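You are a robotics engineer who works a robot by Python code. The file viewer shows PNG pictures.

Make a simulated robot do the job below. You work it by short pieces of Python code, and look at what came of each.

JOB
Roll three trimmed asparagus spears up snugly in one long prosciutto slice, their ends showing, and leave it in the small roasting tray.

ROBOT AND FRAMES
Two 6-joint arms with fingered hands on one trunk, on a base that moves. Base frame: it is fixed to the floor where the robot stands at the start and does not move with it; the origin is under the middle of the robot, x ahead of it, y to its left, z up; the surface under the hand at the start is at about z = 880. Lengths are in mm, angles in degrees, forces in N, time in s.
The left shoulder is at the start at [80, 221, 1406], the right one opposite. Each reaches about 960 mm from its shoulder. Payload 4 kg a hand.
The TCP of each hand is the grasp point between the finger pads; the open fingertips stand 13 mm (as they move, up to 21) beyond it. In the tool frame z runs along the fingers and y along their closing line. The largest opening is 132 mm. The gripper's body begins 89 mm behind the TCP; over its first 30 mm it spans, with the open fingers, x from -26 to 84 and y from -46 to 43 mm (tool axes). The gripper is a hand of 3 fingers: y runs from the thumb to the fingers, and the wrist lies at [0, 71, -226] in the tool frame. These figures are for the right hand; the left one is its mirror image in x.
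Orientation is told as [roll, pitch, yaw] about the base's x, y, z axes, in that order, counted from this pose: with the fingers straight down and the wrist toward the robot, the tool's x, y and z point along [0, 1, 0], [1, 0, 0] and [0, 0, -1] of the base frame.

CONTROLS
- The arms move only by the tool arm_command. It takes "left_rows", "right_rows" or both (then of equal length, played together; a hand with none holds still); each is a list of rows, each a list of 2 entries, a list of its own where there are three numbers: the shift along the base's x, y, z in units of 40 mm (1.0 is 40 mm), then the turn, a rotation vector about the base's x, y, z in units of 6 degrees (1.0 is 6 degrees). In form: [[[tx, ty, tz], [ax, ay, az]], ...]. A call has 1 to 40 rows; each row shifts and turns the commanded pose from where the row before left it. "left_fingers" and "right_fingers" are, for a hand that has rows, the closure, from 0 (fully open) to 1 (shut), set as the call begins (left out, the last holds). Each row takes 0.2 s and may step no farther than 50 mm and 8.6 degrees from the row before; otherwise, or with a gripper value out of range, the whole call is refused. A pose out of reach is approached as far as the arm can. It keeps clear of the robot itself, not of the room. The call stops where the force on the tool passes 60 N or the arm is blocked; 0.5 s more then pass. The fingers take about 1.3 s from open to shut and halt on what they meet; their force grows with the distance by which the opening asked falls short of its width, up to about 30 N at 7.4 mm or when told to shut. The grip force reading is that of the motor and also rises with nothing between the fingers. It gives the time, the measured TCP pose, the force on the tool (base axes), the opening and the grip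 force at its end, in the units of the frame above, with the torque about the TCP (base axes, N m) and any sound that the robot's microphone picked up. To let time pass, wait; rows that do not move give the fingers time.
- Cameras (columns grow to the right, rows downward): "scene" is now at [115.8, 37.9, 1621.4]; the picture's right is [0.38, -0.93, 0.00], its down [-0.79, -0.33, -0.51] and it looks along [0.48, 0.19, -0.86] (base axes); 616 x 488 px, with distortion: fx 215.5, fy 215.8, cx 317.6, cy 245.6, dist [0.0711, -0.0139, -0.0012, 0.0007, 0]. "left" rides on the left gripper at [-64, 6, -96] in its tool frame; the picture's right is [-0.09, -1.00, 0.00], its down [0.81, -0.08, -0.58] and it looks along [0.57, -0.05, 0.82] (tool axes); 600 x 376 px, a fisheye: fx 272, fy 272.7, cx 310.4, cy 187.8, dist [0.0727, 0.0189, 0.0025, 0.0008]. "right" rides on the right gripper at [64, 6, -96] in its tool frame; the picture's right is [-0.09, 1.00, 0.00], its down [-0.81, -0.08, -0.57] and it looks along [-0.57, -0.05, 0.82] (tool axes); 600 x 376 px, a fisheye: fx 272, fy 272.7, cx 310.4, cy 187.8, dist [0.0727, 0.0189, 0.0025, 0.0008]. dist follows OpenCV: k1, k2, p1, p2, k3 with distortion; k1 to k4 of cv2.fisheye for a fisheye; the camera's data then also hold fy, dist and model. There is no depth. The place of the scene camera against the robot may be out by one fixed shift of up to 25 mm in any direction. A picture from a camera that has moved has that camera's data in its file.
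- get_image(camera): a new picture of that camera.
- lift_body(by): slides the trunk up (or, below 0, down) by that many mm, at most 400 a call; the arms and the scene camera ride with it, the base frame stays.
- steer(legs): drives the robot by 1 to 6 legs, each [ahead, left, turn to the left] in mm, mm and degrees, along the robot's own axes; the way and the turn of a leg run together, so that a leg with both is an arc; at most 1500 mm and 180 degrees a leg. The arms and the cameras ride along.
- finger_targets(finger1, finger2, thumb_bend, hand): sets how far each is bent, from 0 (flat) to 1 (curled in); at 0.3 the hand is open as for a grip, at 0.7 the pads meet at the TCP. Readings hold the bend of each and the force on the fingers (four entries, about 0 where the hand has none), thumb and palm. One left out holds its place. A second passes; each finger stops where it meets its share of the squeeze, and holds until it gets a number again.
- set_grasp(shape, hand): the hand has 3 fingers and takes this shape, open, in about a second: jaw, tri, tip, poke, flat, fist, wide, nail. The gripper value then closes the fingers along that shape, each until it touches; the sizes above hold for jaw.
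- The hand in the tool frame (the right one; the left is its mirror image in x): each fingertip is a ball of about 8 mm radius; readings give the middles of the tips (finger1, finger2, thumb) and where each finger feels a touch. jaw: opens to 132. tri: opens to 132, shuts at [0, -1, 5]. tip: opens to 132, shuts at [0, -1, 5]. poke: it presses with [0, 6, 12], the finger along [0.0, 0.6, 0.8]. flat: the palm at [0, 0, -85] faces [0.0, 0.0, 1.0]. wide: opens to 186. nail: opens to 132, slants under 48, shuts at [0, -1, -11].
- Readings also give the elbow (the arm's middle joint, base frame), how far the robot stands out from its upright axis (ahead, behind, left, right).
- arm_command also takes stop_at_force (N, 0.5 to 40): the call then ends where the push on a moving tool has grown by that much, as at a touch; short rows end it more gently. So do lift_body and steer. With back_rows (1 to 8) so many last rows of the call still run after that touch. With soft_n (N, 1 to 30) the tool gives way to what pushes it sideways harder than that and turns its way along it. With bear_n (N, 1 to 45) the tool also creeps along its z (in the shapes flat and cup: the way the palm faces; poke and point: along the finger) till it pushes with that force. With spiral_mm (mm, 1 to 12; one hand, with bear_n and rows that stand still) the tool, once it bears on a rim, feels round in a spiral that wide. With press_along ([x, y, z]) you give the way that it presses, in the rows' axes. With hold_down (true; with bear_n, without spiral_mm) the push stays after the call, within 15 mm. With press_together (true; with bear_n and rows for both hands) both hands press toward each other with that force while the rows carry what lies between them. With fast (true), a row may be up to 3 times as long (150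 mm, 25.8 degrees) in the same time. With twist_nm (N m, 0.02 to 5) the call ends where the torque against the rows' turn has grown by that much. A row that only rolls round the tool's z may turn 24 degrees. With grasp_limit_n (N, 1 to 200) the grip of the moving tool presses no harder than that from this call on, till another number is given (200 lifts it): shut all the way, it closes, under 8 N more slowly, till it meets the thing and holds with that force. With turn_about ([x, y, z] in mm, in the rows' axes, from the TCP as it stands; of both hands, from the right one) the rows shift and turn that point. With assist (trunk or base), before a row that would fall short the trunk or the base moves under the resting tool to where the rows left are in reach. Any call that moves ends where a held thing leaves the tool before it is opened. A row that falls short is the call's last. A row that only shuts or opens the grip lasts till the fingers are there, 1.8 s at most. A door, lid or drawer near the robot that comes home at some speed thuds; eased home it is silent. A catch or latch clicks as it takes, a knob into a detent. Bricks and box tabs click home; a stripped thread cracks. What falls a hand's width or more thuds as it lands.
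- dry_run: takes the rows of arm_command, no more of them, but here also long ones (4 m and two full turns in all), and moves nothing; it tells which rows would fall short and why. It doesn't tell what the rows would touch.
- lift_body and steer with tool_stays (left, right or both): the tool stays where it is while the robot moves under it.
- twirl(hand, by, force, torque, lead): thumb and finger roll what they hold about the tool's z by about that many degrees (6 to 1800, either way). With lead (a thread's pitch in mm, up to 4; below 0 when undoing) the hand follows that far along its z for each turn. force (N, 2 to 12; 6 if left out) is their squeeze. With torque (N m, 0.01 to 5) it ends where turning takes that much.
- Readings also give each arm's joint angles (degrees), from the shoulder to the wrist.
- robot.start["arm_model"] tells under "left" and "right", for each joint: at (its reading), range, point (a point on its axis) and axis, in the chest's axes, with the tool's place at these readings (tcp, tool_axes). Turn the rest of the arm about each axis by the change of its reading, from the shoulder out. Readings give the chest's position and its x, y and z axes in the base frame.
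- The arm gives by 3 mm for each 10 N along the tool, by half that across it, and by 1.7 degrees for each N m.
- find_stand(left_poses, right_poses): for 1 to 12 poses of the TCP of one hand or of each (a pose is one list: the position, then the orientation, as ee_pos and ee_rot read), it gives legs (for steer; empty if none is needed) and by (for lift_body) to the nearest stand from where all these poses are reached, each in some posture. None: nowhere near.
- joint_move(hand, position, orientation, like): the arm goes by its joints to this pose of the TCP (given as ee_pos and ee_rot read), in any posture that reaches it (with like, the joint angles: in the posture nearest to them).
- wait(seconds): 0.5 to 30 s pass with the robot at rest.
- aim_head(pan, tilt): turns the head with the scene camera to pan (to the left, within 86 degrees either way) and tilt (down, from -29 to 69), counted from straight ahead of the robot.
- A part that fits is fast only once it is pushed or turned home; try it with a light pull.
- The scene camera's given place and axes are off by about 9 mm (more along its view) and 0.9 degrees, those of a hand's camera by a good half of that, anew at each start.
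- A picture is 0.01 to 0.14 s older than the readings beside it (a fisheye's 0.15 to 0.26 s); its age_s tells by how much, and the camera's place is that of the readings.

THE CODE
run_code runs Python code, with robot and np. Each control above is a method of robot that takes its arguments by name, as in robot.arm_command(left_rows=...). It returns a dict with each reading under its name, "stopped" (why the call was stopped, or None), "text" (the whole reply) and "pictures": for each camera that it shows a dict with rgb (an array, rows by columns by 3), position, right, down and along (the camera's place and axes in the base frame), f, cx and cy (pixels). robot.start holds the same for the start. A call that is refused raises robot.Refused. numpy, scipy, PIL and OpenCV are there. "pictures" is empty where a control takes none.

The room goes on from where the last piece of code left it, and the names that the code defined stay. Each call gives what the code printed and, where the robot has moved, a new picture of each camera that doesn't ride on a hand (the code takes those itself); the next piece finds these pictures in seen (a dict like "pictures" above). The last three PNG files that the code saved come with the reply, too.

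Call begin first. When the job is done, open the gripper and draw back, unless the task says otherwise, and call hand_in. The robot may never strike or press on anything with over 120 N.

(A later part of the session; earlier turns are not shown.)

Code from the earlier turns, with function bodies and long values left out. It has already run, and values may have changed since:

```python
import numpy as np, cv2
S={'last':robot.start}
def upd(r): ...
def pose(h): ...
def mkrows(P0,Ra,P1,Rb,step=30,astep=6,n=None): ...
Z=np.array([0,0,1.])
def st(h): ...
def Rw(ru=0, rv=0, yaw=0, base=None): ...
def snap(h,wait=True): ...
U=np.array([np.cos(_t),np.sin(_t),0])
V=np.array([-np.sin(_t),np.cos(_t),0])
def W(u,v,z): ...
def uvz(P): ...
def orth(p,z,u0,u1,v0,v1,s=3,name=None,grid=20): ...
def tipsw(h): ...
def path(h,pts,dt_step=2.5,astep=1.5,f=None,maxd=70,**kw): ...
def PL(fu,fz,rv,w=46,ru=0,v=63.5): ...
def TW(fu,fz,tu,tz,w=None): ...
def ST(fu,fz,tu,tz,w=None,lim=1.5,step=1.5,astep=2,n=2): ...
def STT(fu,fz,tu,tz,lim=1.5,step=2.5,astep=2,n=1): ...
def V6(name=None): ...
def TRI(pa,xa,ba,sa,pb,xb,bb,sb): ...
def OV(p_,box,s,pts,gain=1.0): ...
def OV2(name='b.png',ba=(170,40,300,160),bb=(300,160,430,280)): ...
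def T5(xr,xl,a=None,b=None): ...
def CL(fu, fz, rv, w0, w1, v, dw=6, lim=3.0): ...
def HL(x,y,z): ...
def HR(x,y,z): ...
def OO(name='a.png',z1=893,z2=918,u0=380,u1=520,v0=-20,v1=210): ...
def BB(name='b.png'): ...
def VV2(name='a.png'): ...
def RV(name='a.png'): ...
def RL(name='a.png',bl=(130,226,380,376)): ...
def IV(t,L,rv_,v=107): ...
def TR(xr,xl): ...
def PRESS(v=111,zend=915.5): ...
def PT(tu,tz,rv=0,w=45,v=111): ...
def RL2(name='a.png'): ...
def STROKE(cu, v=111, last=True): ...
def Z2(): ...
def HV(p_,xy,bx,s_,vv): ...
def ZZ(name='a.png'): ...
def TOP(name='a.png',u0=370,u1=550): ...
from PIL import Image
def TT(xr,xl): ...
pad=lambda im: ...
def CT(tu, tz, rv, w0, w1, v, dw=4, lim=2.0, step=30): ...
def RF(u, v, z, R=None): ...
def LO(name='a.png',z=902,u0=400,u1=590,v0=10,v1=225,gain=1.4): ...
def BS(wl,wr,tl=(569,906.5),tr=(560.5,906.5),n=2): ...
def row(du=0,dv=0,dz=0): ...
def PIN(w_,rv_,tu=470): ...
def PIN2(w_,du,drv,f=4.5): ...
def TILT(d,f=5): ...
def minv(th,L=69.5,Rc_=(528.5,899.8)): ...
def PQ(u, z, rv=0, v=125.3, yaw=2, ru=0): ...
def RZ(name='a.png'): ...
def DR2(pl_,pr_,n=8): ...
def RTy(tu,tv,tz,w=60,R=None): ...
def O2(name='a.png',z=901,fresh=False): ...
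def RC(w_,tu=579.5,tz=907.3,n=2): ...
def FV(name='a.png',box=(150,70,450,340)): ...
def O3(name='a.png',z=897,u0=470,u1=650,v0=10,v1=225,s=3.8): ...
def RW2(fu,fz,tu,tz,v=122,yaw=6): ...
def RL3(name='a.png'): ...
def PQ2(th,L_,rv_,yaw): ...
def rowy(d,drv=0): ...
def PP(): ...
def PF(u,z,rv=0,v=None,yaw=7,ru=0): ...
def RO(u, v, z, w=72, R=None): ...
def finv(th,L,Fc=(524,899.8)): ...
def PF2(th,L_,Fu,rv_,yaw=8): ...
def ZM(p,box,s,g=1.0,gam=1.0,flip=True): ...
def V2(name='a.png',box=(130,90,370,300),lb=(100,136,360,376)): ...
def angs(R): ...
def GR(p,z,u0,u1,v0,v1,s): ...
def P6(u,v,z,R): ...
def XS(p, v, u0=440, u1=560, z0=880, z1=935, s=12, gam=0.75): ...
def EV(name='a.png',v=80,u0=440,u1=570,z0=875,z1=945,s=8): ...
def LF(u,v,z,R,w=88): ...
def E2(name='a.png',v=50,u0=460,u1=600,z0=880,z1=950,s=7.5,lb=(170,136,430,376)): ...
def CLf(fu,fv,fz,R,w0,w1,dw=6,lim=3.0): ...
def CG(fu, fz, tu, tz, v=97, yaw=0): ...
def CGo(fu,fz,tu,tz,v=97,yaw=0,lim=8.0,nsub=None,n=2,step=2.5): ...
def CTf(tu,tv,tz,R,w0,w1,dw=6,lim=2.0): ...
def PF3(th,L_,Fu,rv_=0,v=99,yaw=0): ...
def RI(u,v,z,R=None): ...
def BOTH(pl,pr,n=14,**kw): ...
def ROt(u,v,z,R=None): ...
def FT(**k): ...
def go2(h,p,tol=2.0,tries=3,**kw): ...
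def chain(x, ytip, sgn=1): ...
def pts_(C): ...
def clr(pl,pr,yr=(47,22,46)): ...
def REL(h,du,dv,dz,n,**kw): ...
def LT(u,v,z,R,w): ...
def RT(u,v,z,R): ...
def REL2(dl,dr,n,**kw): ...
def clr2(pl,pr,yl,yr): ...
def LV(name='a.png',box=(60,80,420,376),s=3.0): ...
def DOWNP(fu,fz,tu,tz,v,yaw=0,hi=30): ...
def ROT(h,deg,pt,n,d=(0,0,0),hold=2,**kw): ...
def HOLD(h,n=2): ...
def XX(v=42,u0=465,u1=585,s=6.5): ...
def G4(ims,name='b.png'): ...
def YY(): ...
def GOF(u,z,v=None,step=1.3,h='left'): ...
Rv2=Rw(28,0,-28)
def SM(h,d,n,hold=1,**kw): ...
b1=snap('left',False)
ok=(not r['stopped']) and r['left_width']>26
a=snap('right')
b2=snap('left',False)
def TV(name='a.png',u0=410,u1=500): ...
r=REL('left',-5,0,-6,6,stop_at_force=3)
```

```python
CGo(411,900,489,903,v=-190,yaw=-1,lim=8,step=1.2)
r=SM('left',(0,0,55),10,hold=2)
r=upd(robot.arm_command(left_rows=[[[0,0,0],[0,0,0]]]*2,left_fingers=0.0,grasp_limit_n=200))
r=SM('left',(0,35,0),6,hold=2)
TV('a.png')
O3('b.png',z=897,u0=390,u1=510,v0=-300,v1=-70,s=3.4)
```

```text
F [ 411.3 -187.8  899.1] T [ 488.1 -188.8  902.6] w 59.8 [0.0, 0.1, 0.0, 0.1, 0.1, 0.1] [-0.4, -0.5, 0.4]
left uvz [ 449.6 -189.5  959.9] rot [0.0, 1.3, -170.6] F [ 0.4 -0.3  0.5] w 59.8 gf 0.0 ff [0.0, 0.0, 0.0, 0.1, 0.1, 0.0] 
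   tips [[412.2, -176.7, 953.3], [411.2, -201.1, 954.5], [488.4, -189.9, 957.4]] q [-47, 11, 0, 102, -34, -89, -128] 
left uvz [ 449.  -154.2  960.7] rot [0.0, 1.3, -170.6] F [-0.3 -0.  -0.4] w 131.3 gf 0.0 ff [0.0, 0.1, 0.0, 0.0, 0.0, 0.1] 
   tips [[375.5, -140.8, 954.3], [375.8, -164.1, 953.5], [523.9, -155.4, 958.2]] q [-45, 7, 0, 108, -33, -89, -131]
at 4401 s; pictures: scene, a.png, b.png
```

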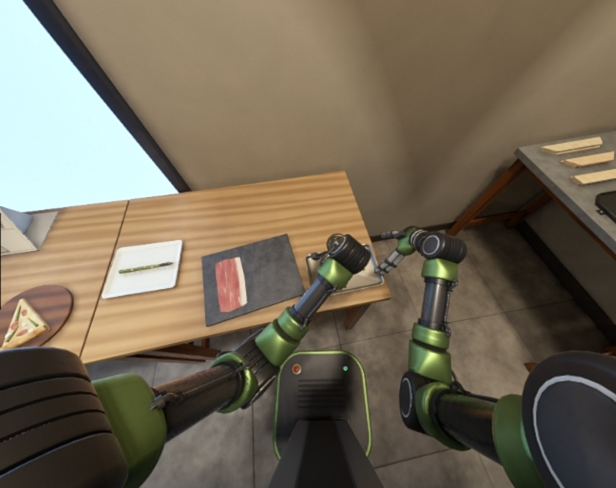

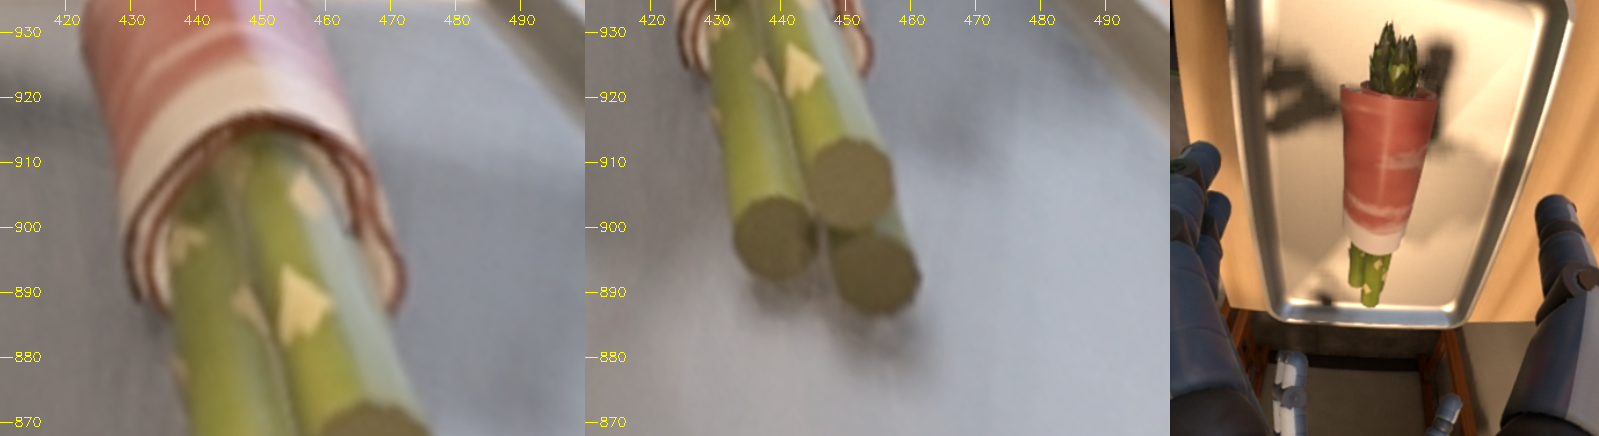

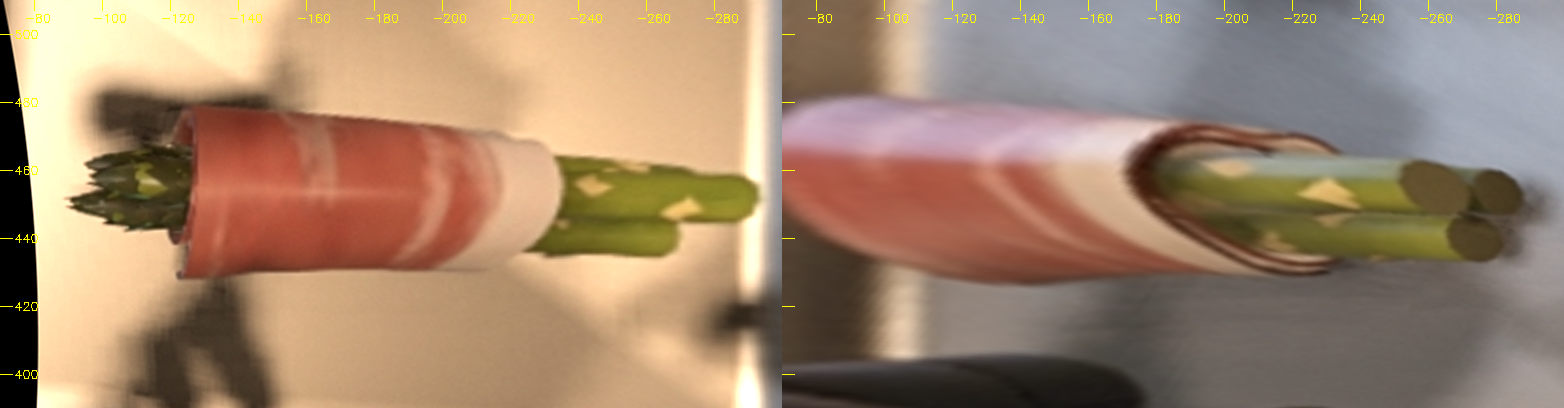

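```python
Rh2=Rw(-30,0,0)
pts=[(452,-110,958,Rw(-15,0,0)),(455,-70,940,Rh2)]
P0,Ra=pose('left'); print(robot.dry_run(left_rows=mkrows(P0,Ra,W(455,-70,940),Rh2,8,4))['text'][:200])
r=path('left',pts,dt_step=6,astep=3); HOLD('left',3); st('left')
b=snap('left',False); S['L']=b
Image.fromarray(np.clip(b['rgb']*1.2,0,255).astype(np.uint8)[40:260,150:480]).resize((990,660),Image.BICUBIC).save('a.png')
Image.fromarray(XS(b,-122,415,495,872,930,11,gam=0.7)).save('b.png')
```

```text
every row is in reach
left fingertips at the last pose, as now bent (base frame): [[360.0, 73.0, 929.0], [365.0, 53.0, 941.0], [508.0, 91.0, 936.0]]
left uvz [455.8 -69.9 941.2] rot [29.7, 0.1, -169.3] F [-0.1 -0.5 -1.2] w 131.3 gf 0.0 ff [0.0, 0.0, 0.1, 0.0, 0.1, 0.1] 
   tips [[381.9, -62.1, 931.1], [382.6, -82.8, 941.9], [530.6, -71.5, 937.6]] q [-20, -15, 0, 122, -3, -59, -135] 
left uvz [456.  -69.8 941.1] rot [29.6, 0.1, -169.2] F [ 0.2 -0.1  0.1] w 131.3 gf 0.0 ff [0.0, 0.0, 0.1, 0.1, 0.0, 0.0] 
   tips [[382.1, -62.2, 931.0], [382.9, -82.8, 941.8], [530.8, -71.3, 937.5]] q [-20, -15, 0, 122, -3, -59, -135]
at 4405 s; pictures: scene, a.png, b.png
```

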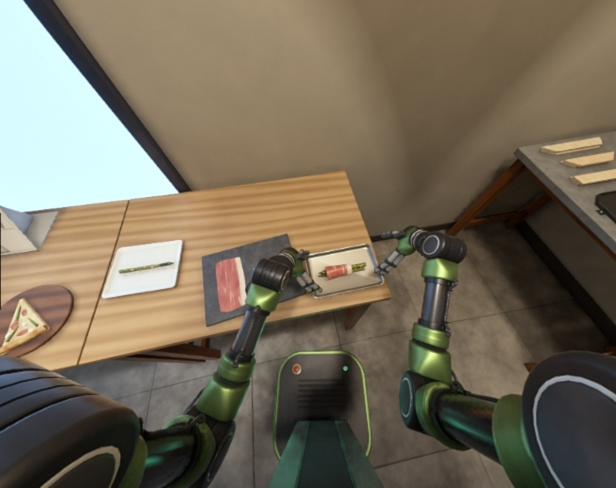

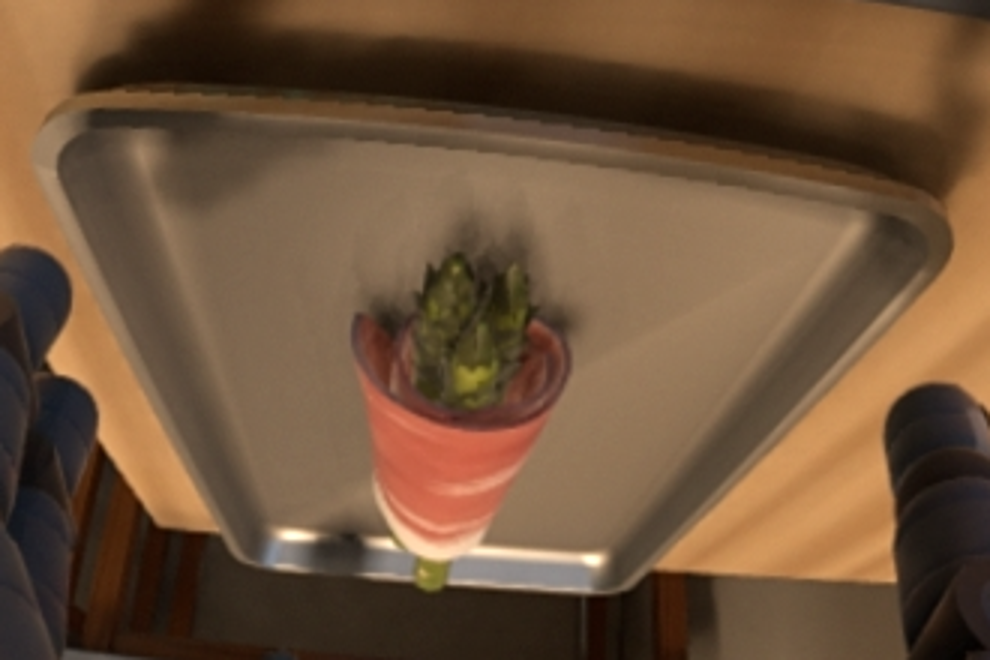

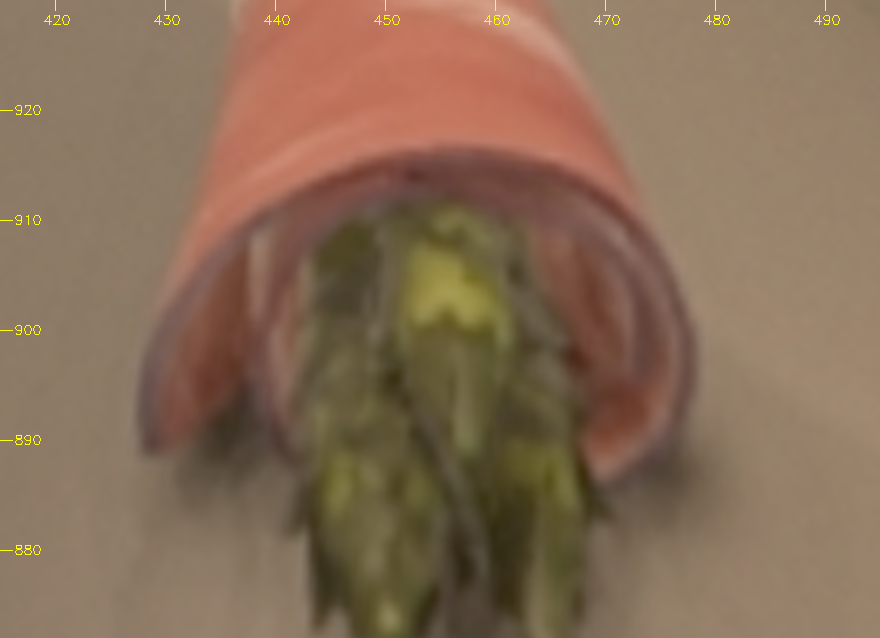

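```python
Rk=Rw(0,3,-2)   # thumb slightly lower than the fingers
pa=LT(476,-183,935,Rk,131); pb=LT(392,-183,906,Rk,131)
P0,Ra=pose('left')
rows=mkrows(P0,Ra,W(430,-130,960),Rw(-12,1,-1),15,5)+mkrows(W(430,-130,960),Rw(-12,1,-1),W(*pa[:3]),Rk,15,5)+mkrows(W(*pa[:3]),Rk,W(*pb[:3]),Rk,15,5)
t=robot.dry_run(left_rows=rows)['text']; print(t[:300])
assert 'every row is in reach' in t
r=path('left',[(445,-100,958,Rw(-20,0,0)),(420,-150,960,Rw(-8,2,-1)),LT(476,-183,940,Rk,131)],dt_step=6,astep=3)
r=path('left',[LT(474,-183,920,Rk,131)],dt_step=2.5,astep=3); HOLD('left',2); st('left')
def TX(u0=385,u1=495): return XS(snap('right'),-217,u0,u1,868,938,6.5)
G4([TX(),np.array(XS(snap('right'),-276,385,495,868,938,6.5))])
```

```text
every row is in reach
left fingertips at the last pose, as now bent (base frame): [[245.0, -54.0, 913.0], [250.0, -77.0, 913.0], [394.0, -43.0, 905.0]]
left uvz [ 405.1 -181.   947.5] rot [0.2, -3.2, -171.5] F [ 0.2 -0.3  0.2] w 131.3 gf 0.1 ff [0.0, 0.0, 0.0, 0.0, 0.0, 0.1] 
   tips [[331.5, -166.5, 946.9], [331.3, -189.8, 946.1], [479.5, -183.4, 939.1]] q [-50, 8, 0, 105, -31, -92, -127] 
left uvz [ 399.4 -179.2  927. ] rot [-0.3, -3.0, -171.6] F [ 0.1 -2.1  1.1] w 131.3 gf 0.0 ff [0.0, 0.0, 0.0, 0.0, 0.0, 0.0] 
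   tips [[325.9, -164.6, 926.2], [325.7, -187.9, 925.3], [473.8, -181.7, 918.9]] q [-50, 7, 0, 103, -32, -90, -125] 
left uvz [ 399.5 -179.3  926.8] rot [-0.3, -3.0, -171.6] F [ 0.5 -0.3  0.1] w 131.3 gf 0.1 ff [0.0, 0.0, 0.0, 0.1, 0.0, 0.0] 
   tips [[326.0, -164.6, 926.0], [325.8, -187.9, 925.1], [473.9, -181.8, 918.7]] q [-50, 7, 0, 103, -32, -90, -125] 
at 4414 s; pictures: scene, b.png
```

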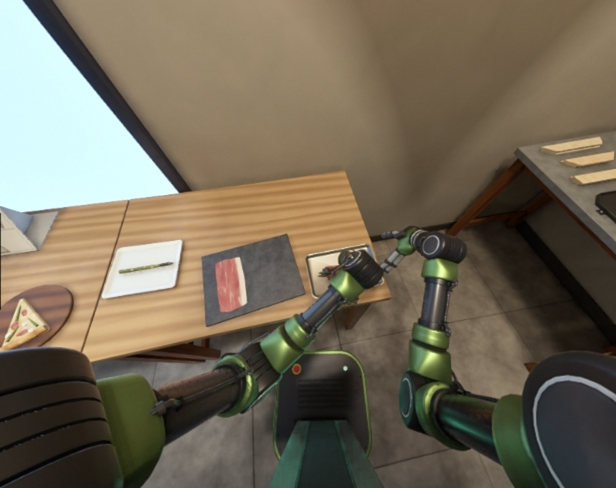

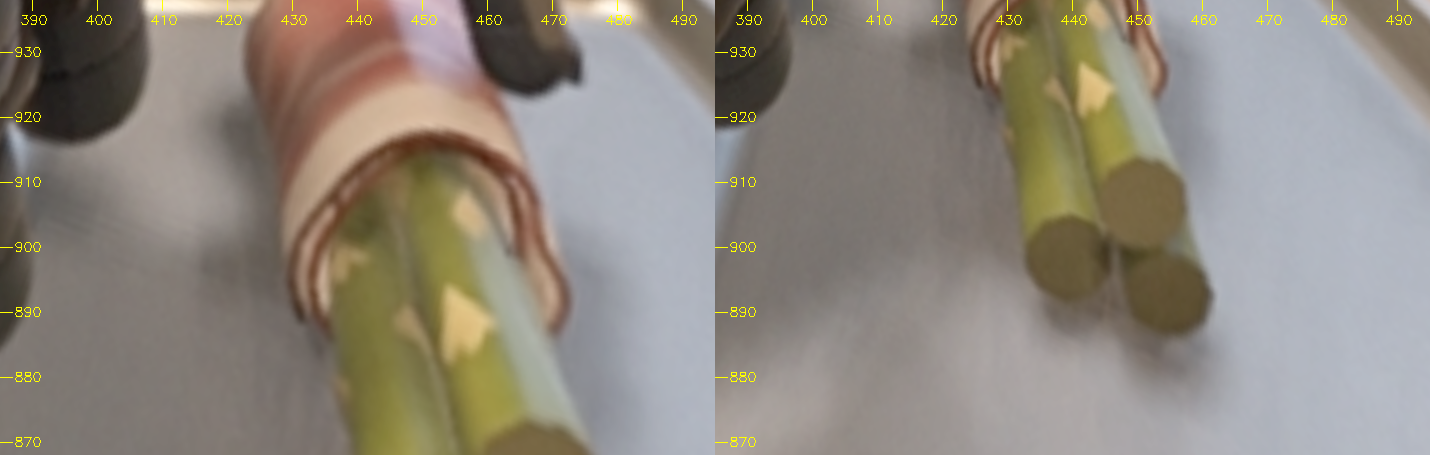

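```python
def GOT(u,z,step=1.3):
    c=tipsw('left')[2]; d=np.array([u-c[0],0,z-c[2]]); n=max(2,int(np.ceil(np.linalg.norm(d)/step)))
    dd=(d[0]*U+d[2]*Z)/n/40
    r=upd(robot.arm_command(left_rows=([[[float(x) for x in dd],[0,0,0]]]*n)[:38]+[[[0,0,0],[0,0,0]]]*2))
    print('T',np.round(tipsw('left')[2],1),r['left_ft_force'],r['stopped']); return r
r=REL('right',-18,0,0,5); HOLD('right',1)
ims=[]
for u,z in [(472,914.5),(466,917.5),(460,919.5),(453,920.5),(446,920.5),(439,920.5)]:
    r=GOT(u,z); ims.append(TX())
    if r['left_ft_force'][2]>5: break
G4(ims)
```

```text
right uvz [ 442.9 -329.5  956.1] rot [-28.3, -0.1, 162.6] F [0.6 0.4 0.7] w 134.3 gf 0.1 ff [0.0, 0.0, 0.0, 0.0, 0.1, 0.0] 
   tips [[373.3, -301.8, 945.3], [384.2, -283.2, 957.3], [509.6, -362.3, 952.5]] q [16, -9, 0, 120, 24, -69, -171] 
T [ 473.4 -182.3  915.1] [0.1, 0.8, 0.5] None
T [ 464.3 -182.7  917.8] [0.0, 0.2, 1.1] None
T [ 461.1 -182.4  920. ] [-0.1, 0.9, 0.0] None
T [ 451.8 -182.7  919.6] [-0.3, 0.1, -0.9] None
T [ 446.6 -182.8  919.9] [0.0, -0.7, 0.2] None
T [ 438.3 -182.2  919.1] [0.2, -0.8, 0.7] None
at 4430 s; pictures: scene, b.png
```

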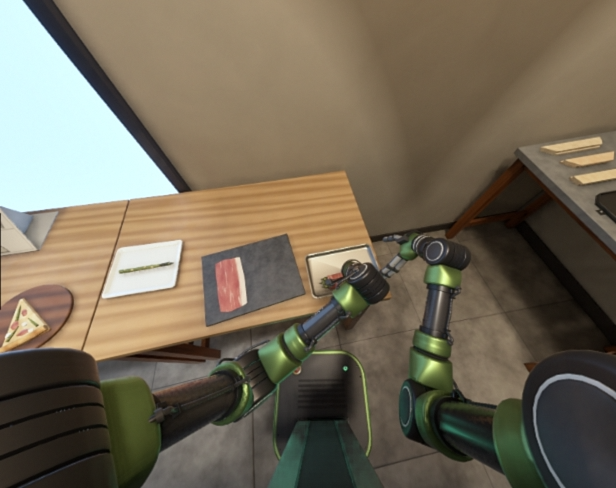

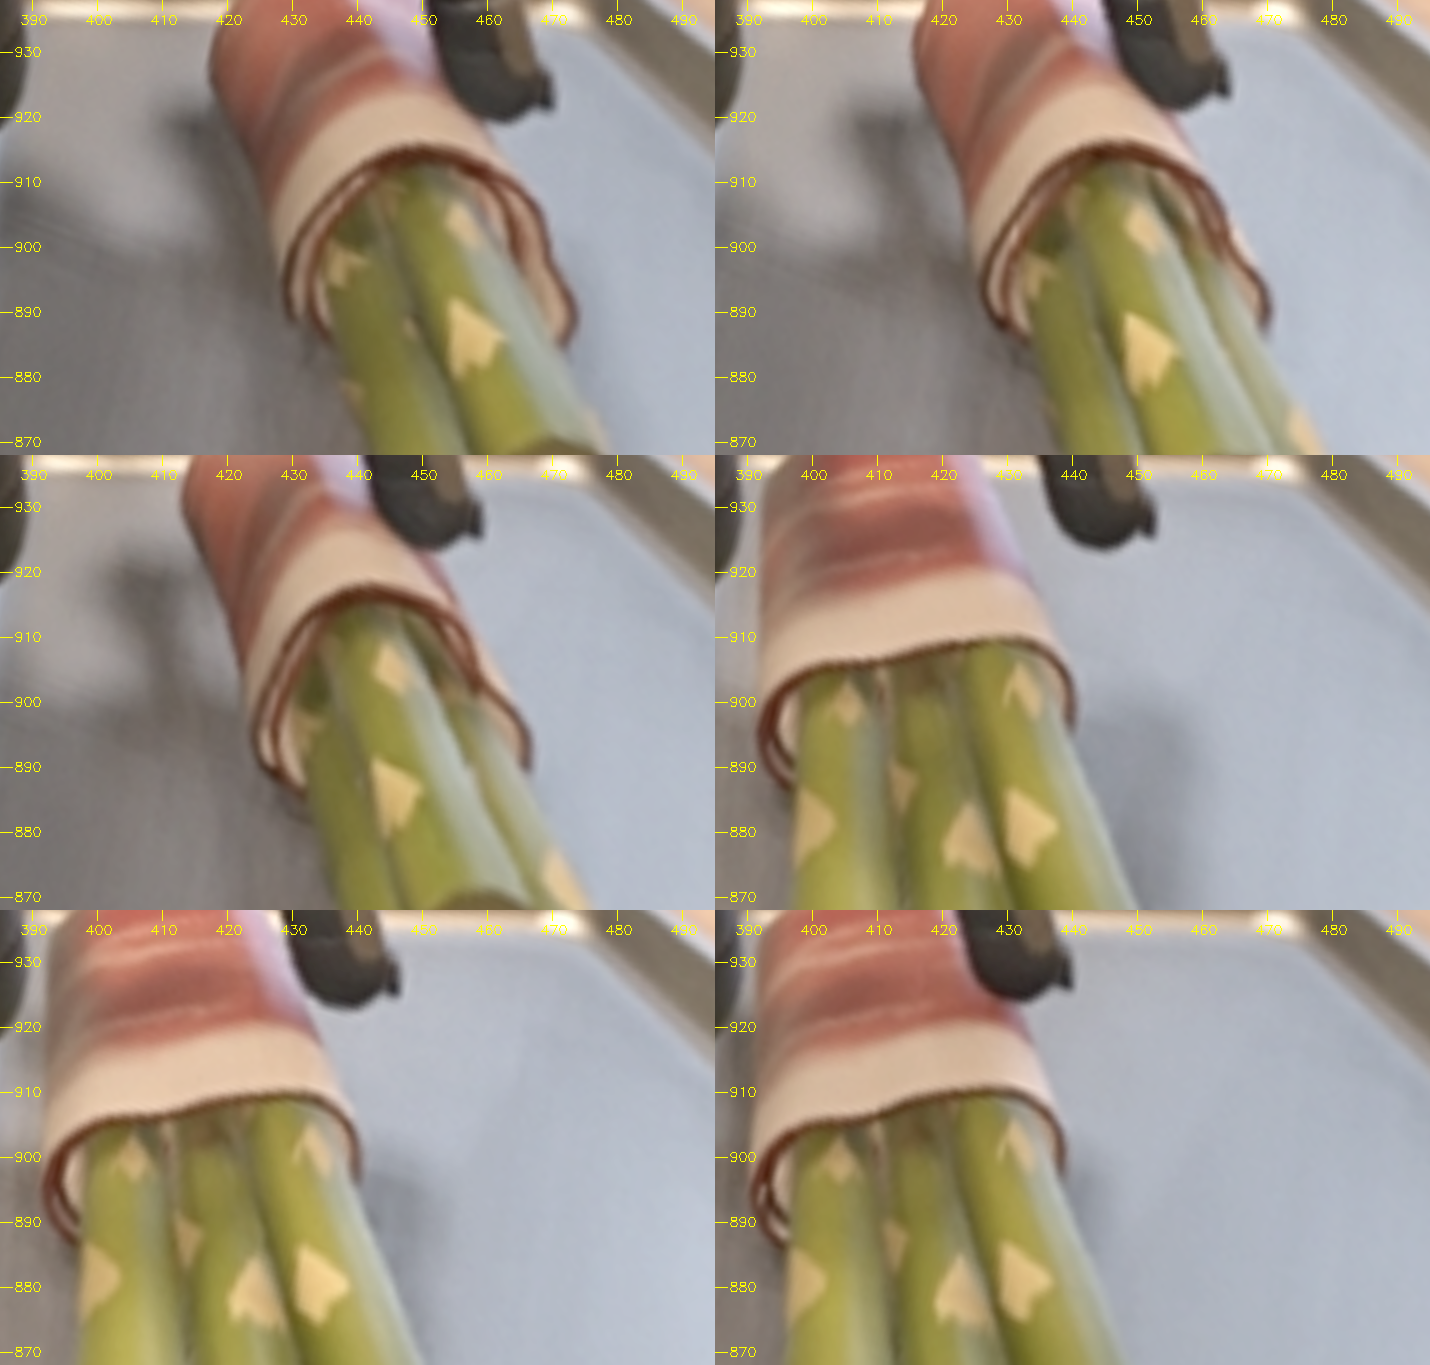

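```python
r=REL('left',6,0,6,4); r=SM('left',(20,0,28),8)
r=path('left',[(415,-160,960,Rw(0,0,-1))],dt_step=6,astep=3); HOLD('left',2)
O3('a.png',z=895,u0=360,u1=490,v0=-310,v1=-70,s=3.2)
a=snap('right'); i1=XS(a,-217,375,465,868,925,8); i3=XS(a,-276,375,465,868,925,8)
r=path('left',[(420,-115,958,Rw(-15,0,0)),(425,-70,942,Rh2)],dt_step=6,astep=3); HOLD('left',3)
b=snap('left',False); i2=XS(b,-122,375,465,868,925,8,gam=0.7)
i4=cv2.resize(np.clip(b['rgb']*1.2,0,255).astype(np.uint8)[40:250,150:480],(i2.shape[1],i2.shape[0]))
G4([i1,i3,i2,i4])
```

```text
left uvz [ 369.2 -179.7  933.1] rot [-0.3, -3.0, -171.5] F [-0.1 -0.2  0.3] w 131.3 gf 0.1 ff [0.0, 0.1, 0.0, 0.0, 0.1, 0.0] 
   tips [[295.6, -165.2, 932.3], [295.5, -188.5, 931.4], [443.5, -182.5, 925.2]] q [-54, 5, 0, 106, -33, -93, -122] 
left uvz [ 388.9 -179.1  962.2] rot [-0.3, -3.0, -171.5] F [-0.2 -0.3 -1. ] w 131.3 gf 0.1 ff [0.0, 0.0, 0.1, 0.0, 0.0, 0.1] 
   tips [[315.3, -164.6, 961.4], [315.1, -187.9, 960.5], [463.1, -181.9, 954.3]] q [-52, 8, 0, 108, -32, -95, -127] 
left uvz [ 415.8 -160.   959.2] rot [0.2, -0.2, -170.3] F [ 0.5 -0.3 -0.7] w 131.3 gf 0.0 ff [0.0, 0.0, 0.0, 0.1, 0.1, 0.0] 
   tips [[342.1, -147.1, 954.7], [342.4, -170.4, 954.0], [490.4, -161.3, 954.9]] q [-48, 6, 0, 109, -34, -92, -128] 
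left uvz [424.1 -69.1 943.4] rot [29.7, 0.1, -169.7] F [1.2 0.6 0.4] w 131.3 gf 0.1 ff [0.0, 0.0, 0.1, 0.1, 0.0, 0.0] 
   tips [[350.2, -60.8, 933.3], [350.9, -81.5, 944.1], [498.7, -71.5, 940.2]] q [-24, -19, 0, 126, -5, -58, -131]
at 4441 s; pictures: scene, a.png, b.png
```

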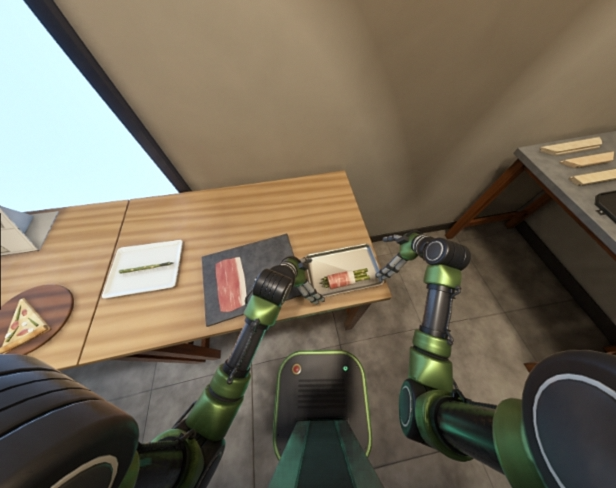

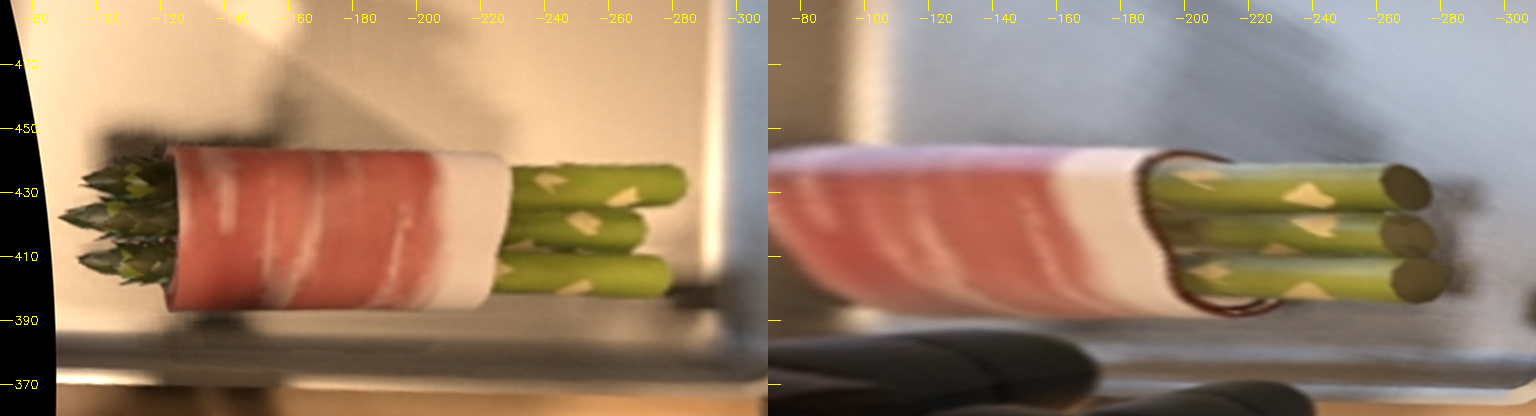

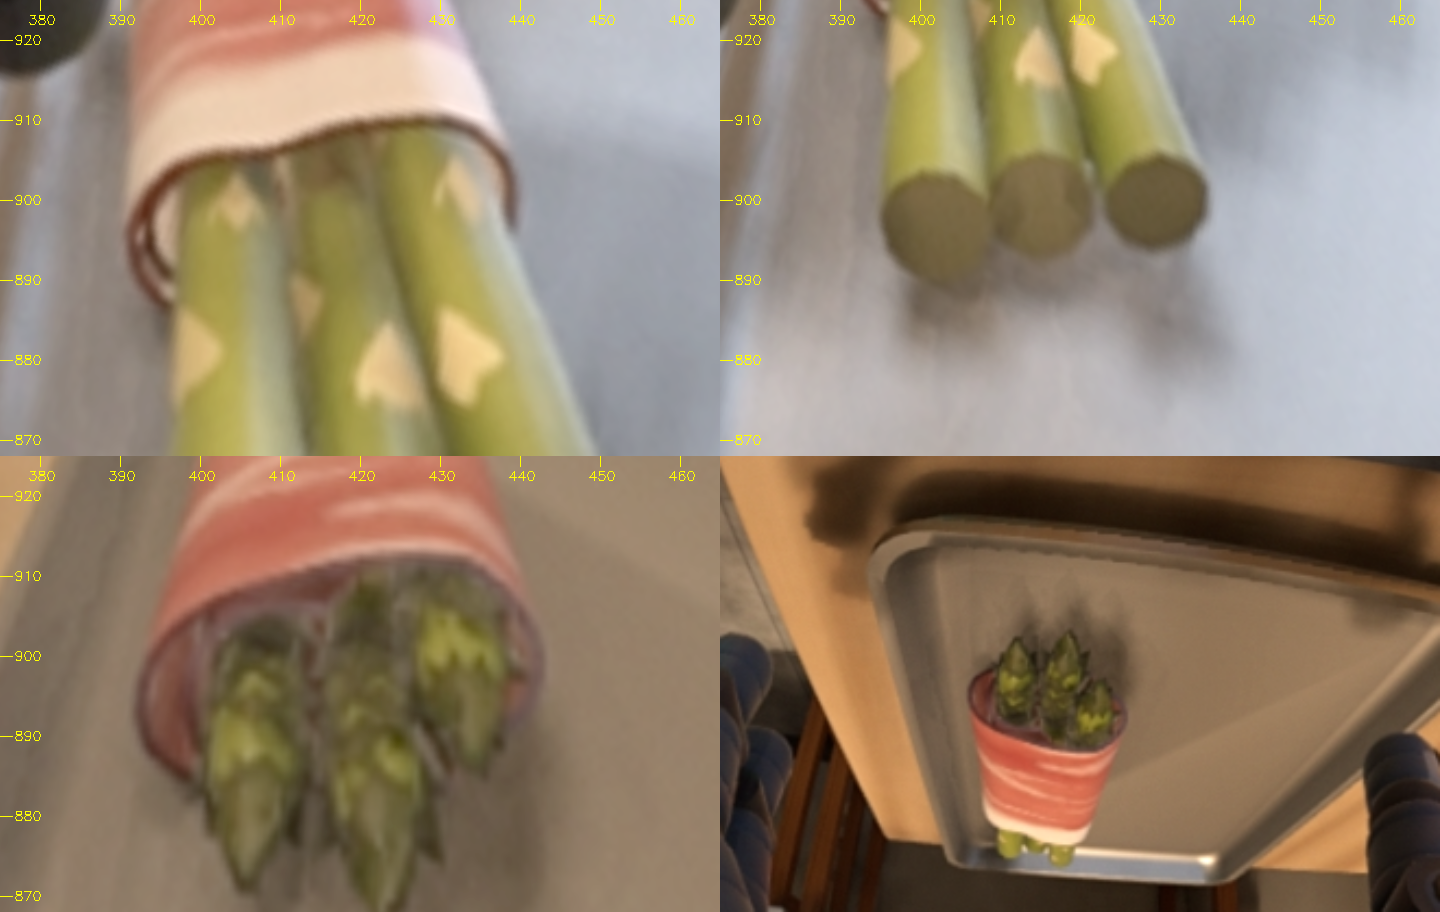

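```python
a0=XS(snap('right'),-217,375,465,868,925,8)
r=upd(robot.wait(seconds=15))
a1=XS(snap('right'),-217,375,465,868,925,8)
r=path('left',[(424,-70,990,Rw(-15,0,0)),(424,-100,1030,Rw(0,0,0))],dt_step=7,astep=3); HOLD('left',2)
b=snap('left',False); o1=np.array(orth(b,892,350,560,-340,-40,s=2.4))
Image.fromarray(o1).save('c.png')
r=path('left',[(424,-40,1050,Rw(0,0,0)),(424,25,1060,Rw(0,0,0)),(424,90,1060,Rw(0,0,0)),(424,150,1060,Rw(0,0,0))],dt_step=10,astep=3); HOLD('left',2)
r=path('right',[(440,-335,1010,Rv2),(425,-345,1060,Rw(15,0,-20))],dt_step=8,astep=3); HOLD('right',2)
G4([a0,a1])
s=snap('scene',False) if False else robot.get_image(camera='scene')['pictures']['scene']
s0=robot.start['pictures']['scene']['rgb']
i=cv2.resize(s['rgb'][200:340,80:420],None,fx=4,fy=4,interpolation=cv2.INTER_CUBIC)
Image.fromarray(i).save('a.png')
```

```text
left uvz [ 424.2 -101.4 1029.1] rot [0.2, -0.1, -169.5] F [-0.4  0.1  0.4] w 131.3 gf 0.1 ff [0.1, 0.0, 0.0, 0.0, 0.0, 0.0] 
   tips [[350.3, -89.6, 1024.5], [351.0, -112.9, 1023.8], [498.8, -101.7, 1025.0]] q [-43, 4, 0, 124, -33, -101, -138] 
left uvz [ 423.9   82.5 1058.5] rot [0.3, -0.1, -169.5] F [-0.1  0.9 -0.5] w 131.3 gf 0.0 ff [0.1, 0.0, 0.1, 0.1, 0.0, 0.0] 
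   tips [[350.0, 94.4, 1053.9], [350.7, 71.1, 1053.2], [498.5, 82.3, 1054.4]] q [-16, -12, 0, 147, -18, -98, -160] 
right uvz [ 429.1 -341.7 1051.9] rot [-17.2, 0.0, 169.0] F [ 1.3 -0.5 -0.5] w 134.3 gf 0.0 ff [0.0, 0.0, 0.1, 0.1, 0.0, 0.0] 
   tips [[356.2, -323.7, 1042.7], [365.6, -302.3, 1050.4], [498.9, -367.5, 1048.1]] q [14, -1, 0, 132, 16, -91, -172] 
at 4470 s; pictures: scene, c.png, b.png, a.png
```

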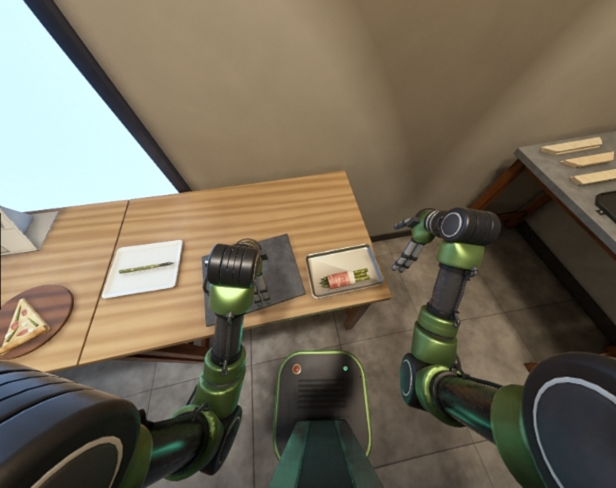

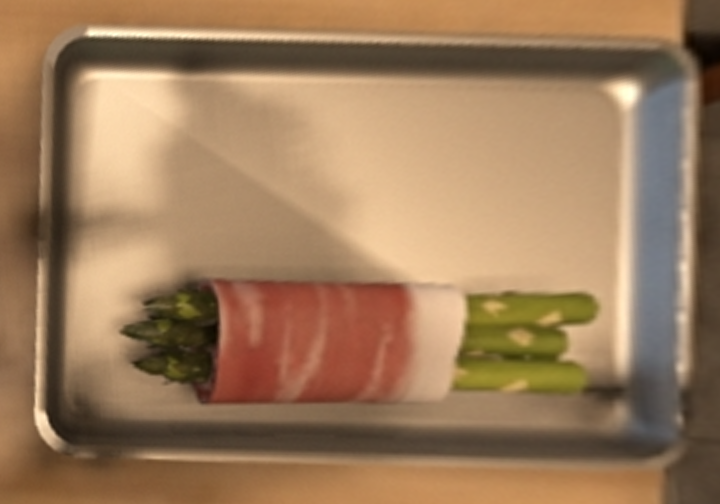

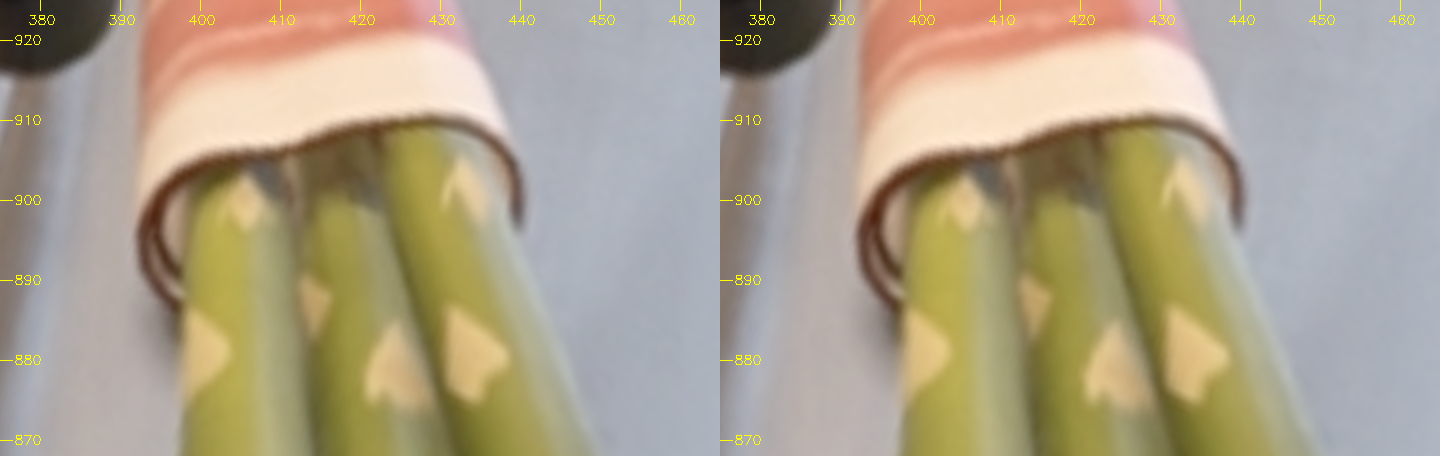

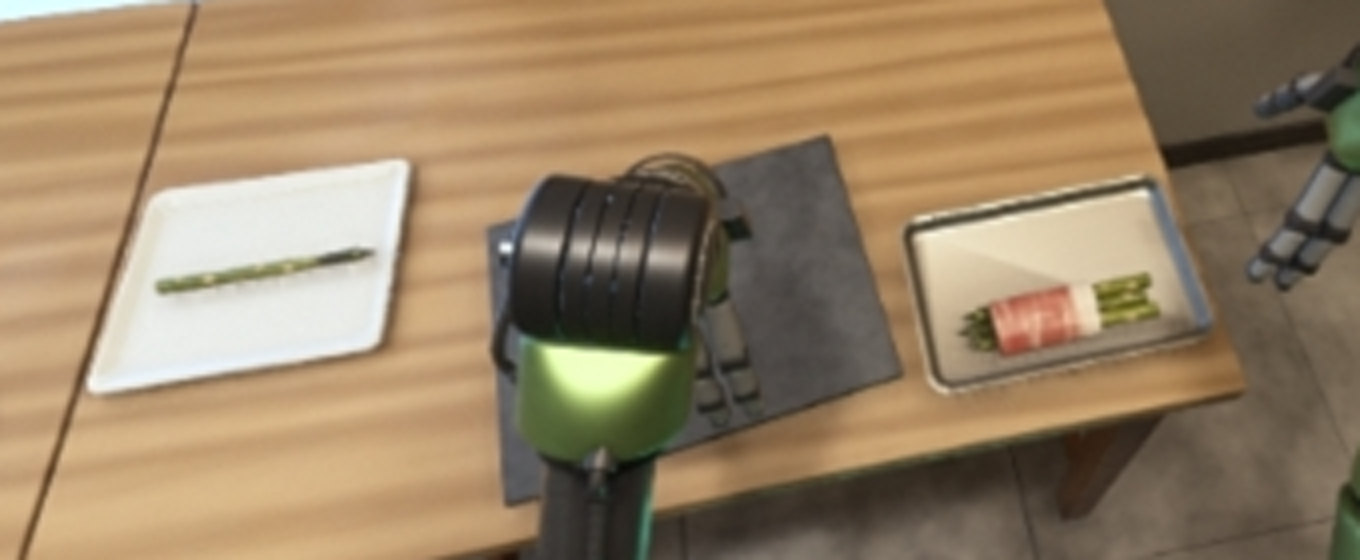

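Request:
hand_in()

```text
Handed in.
```

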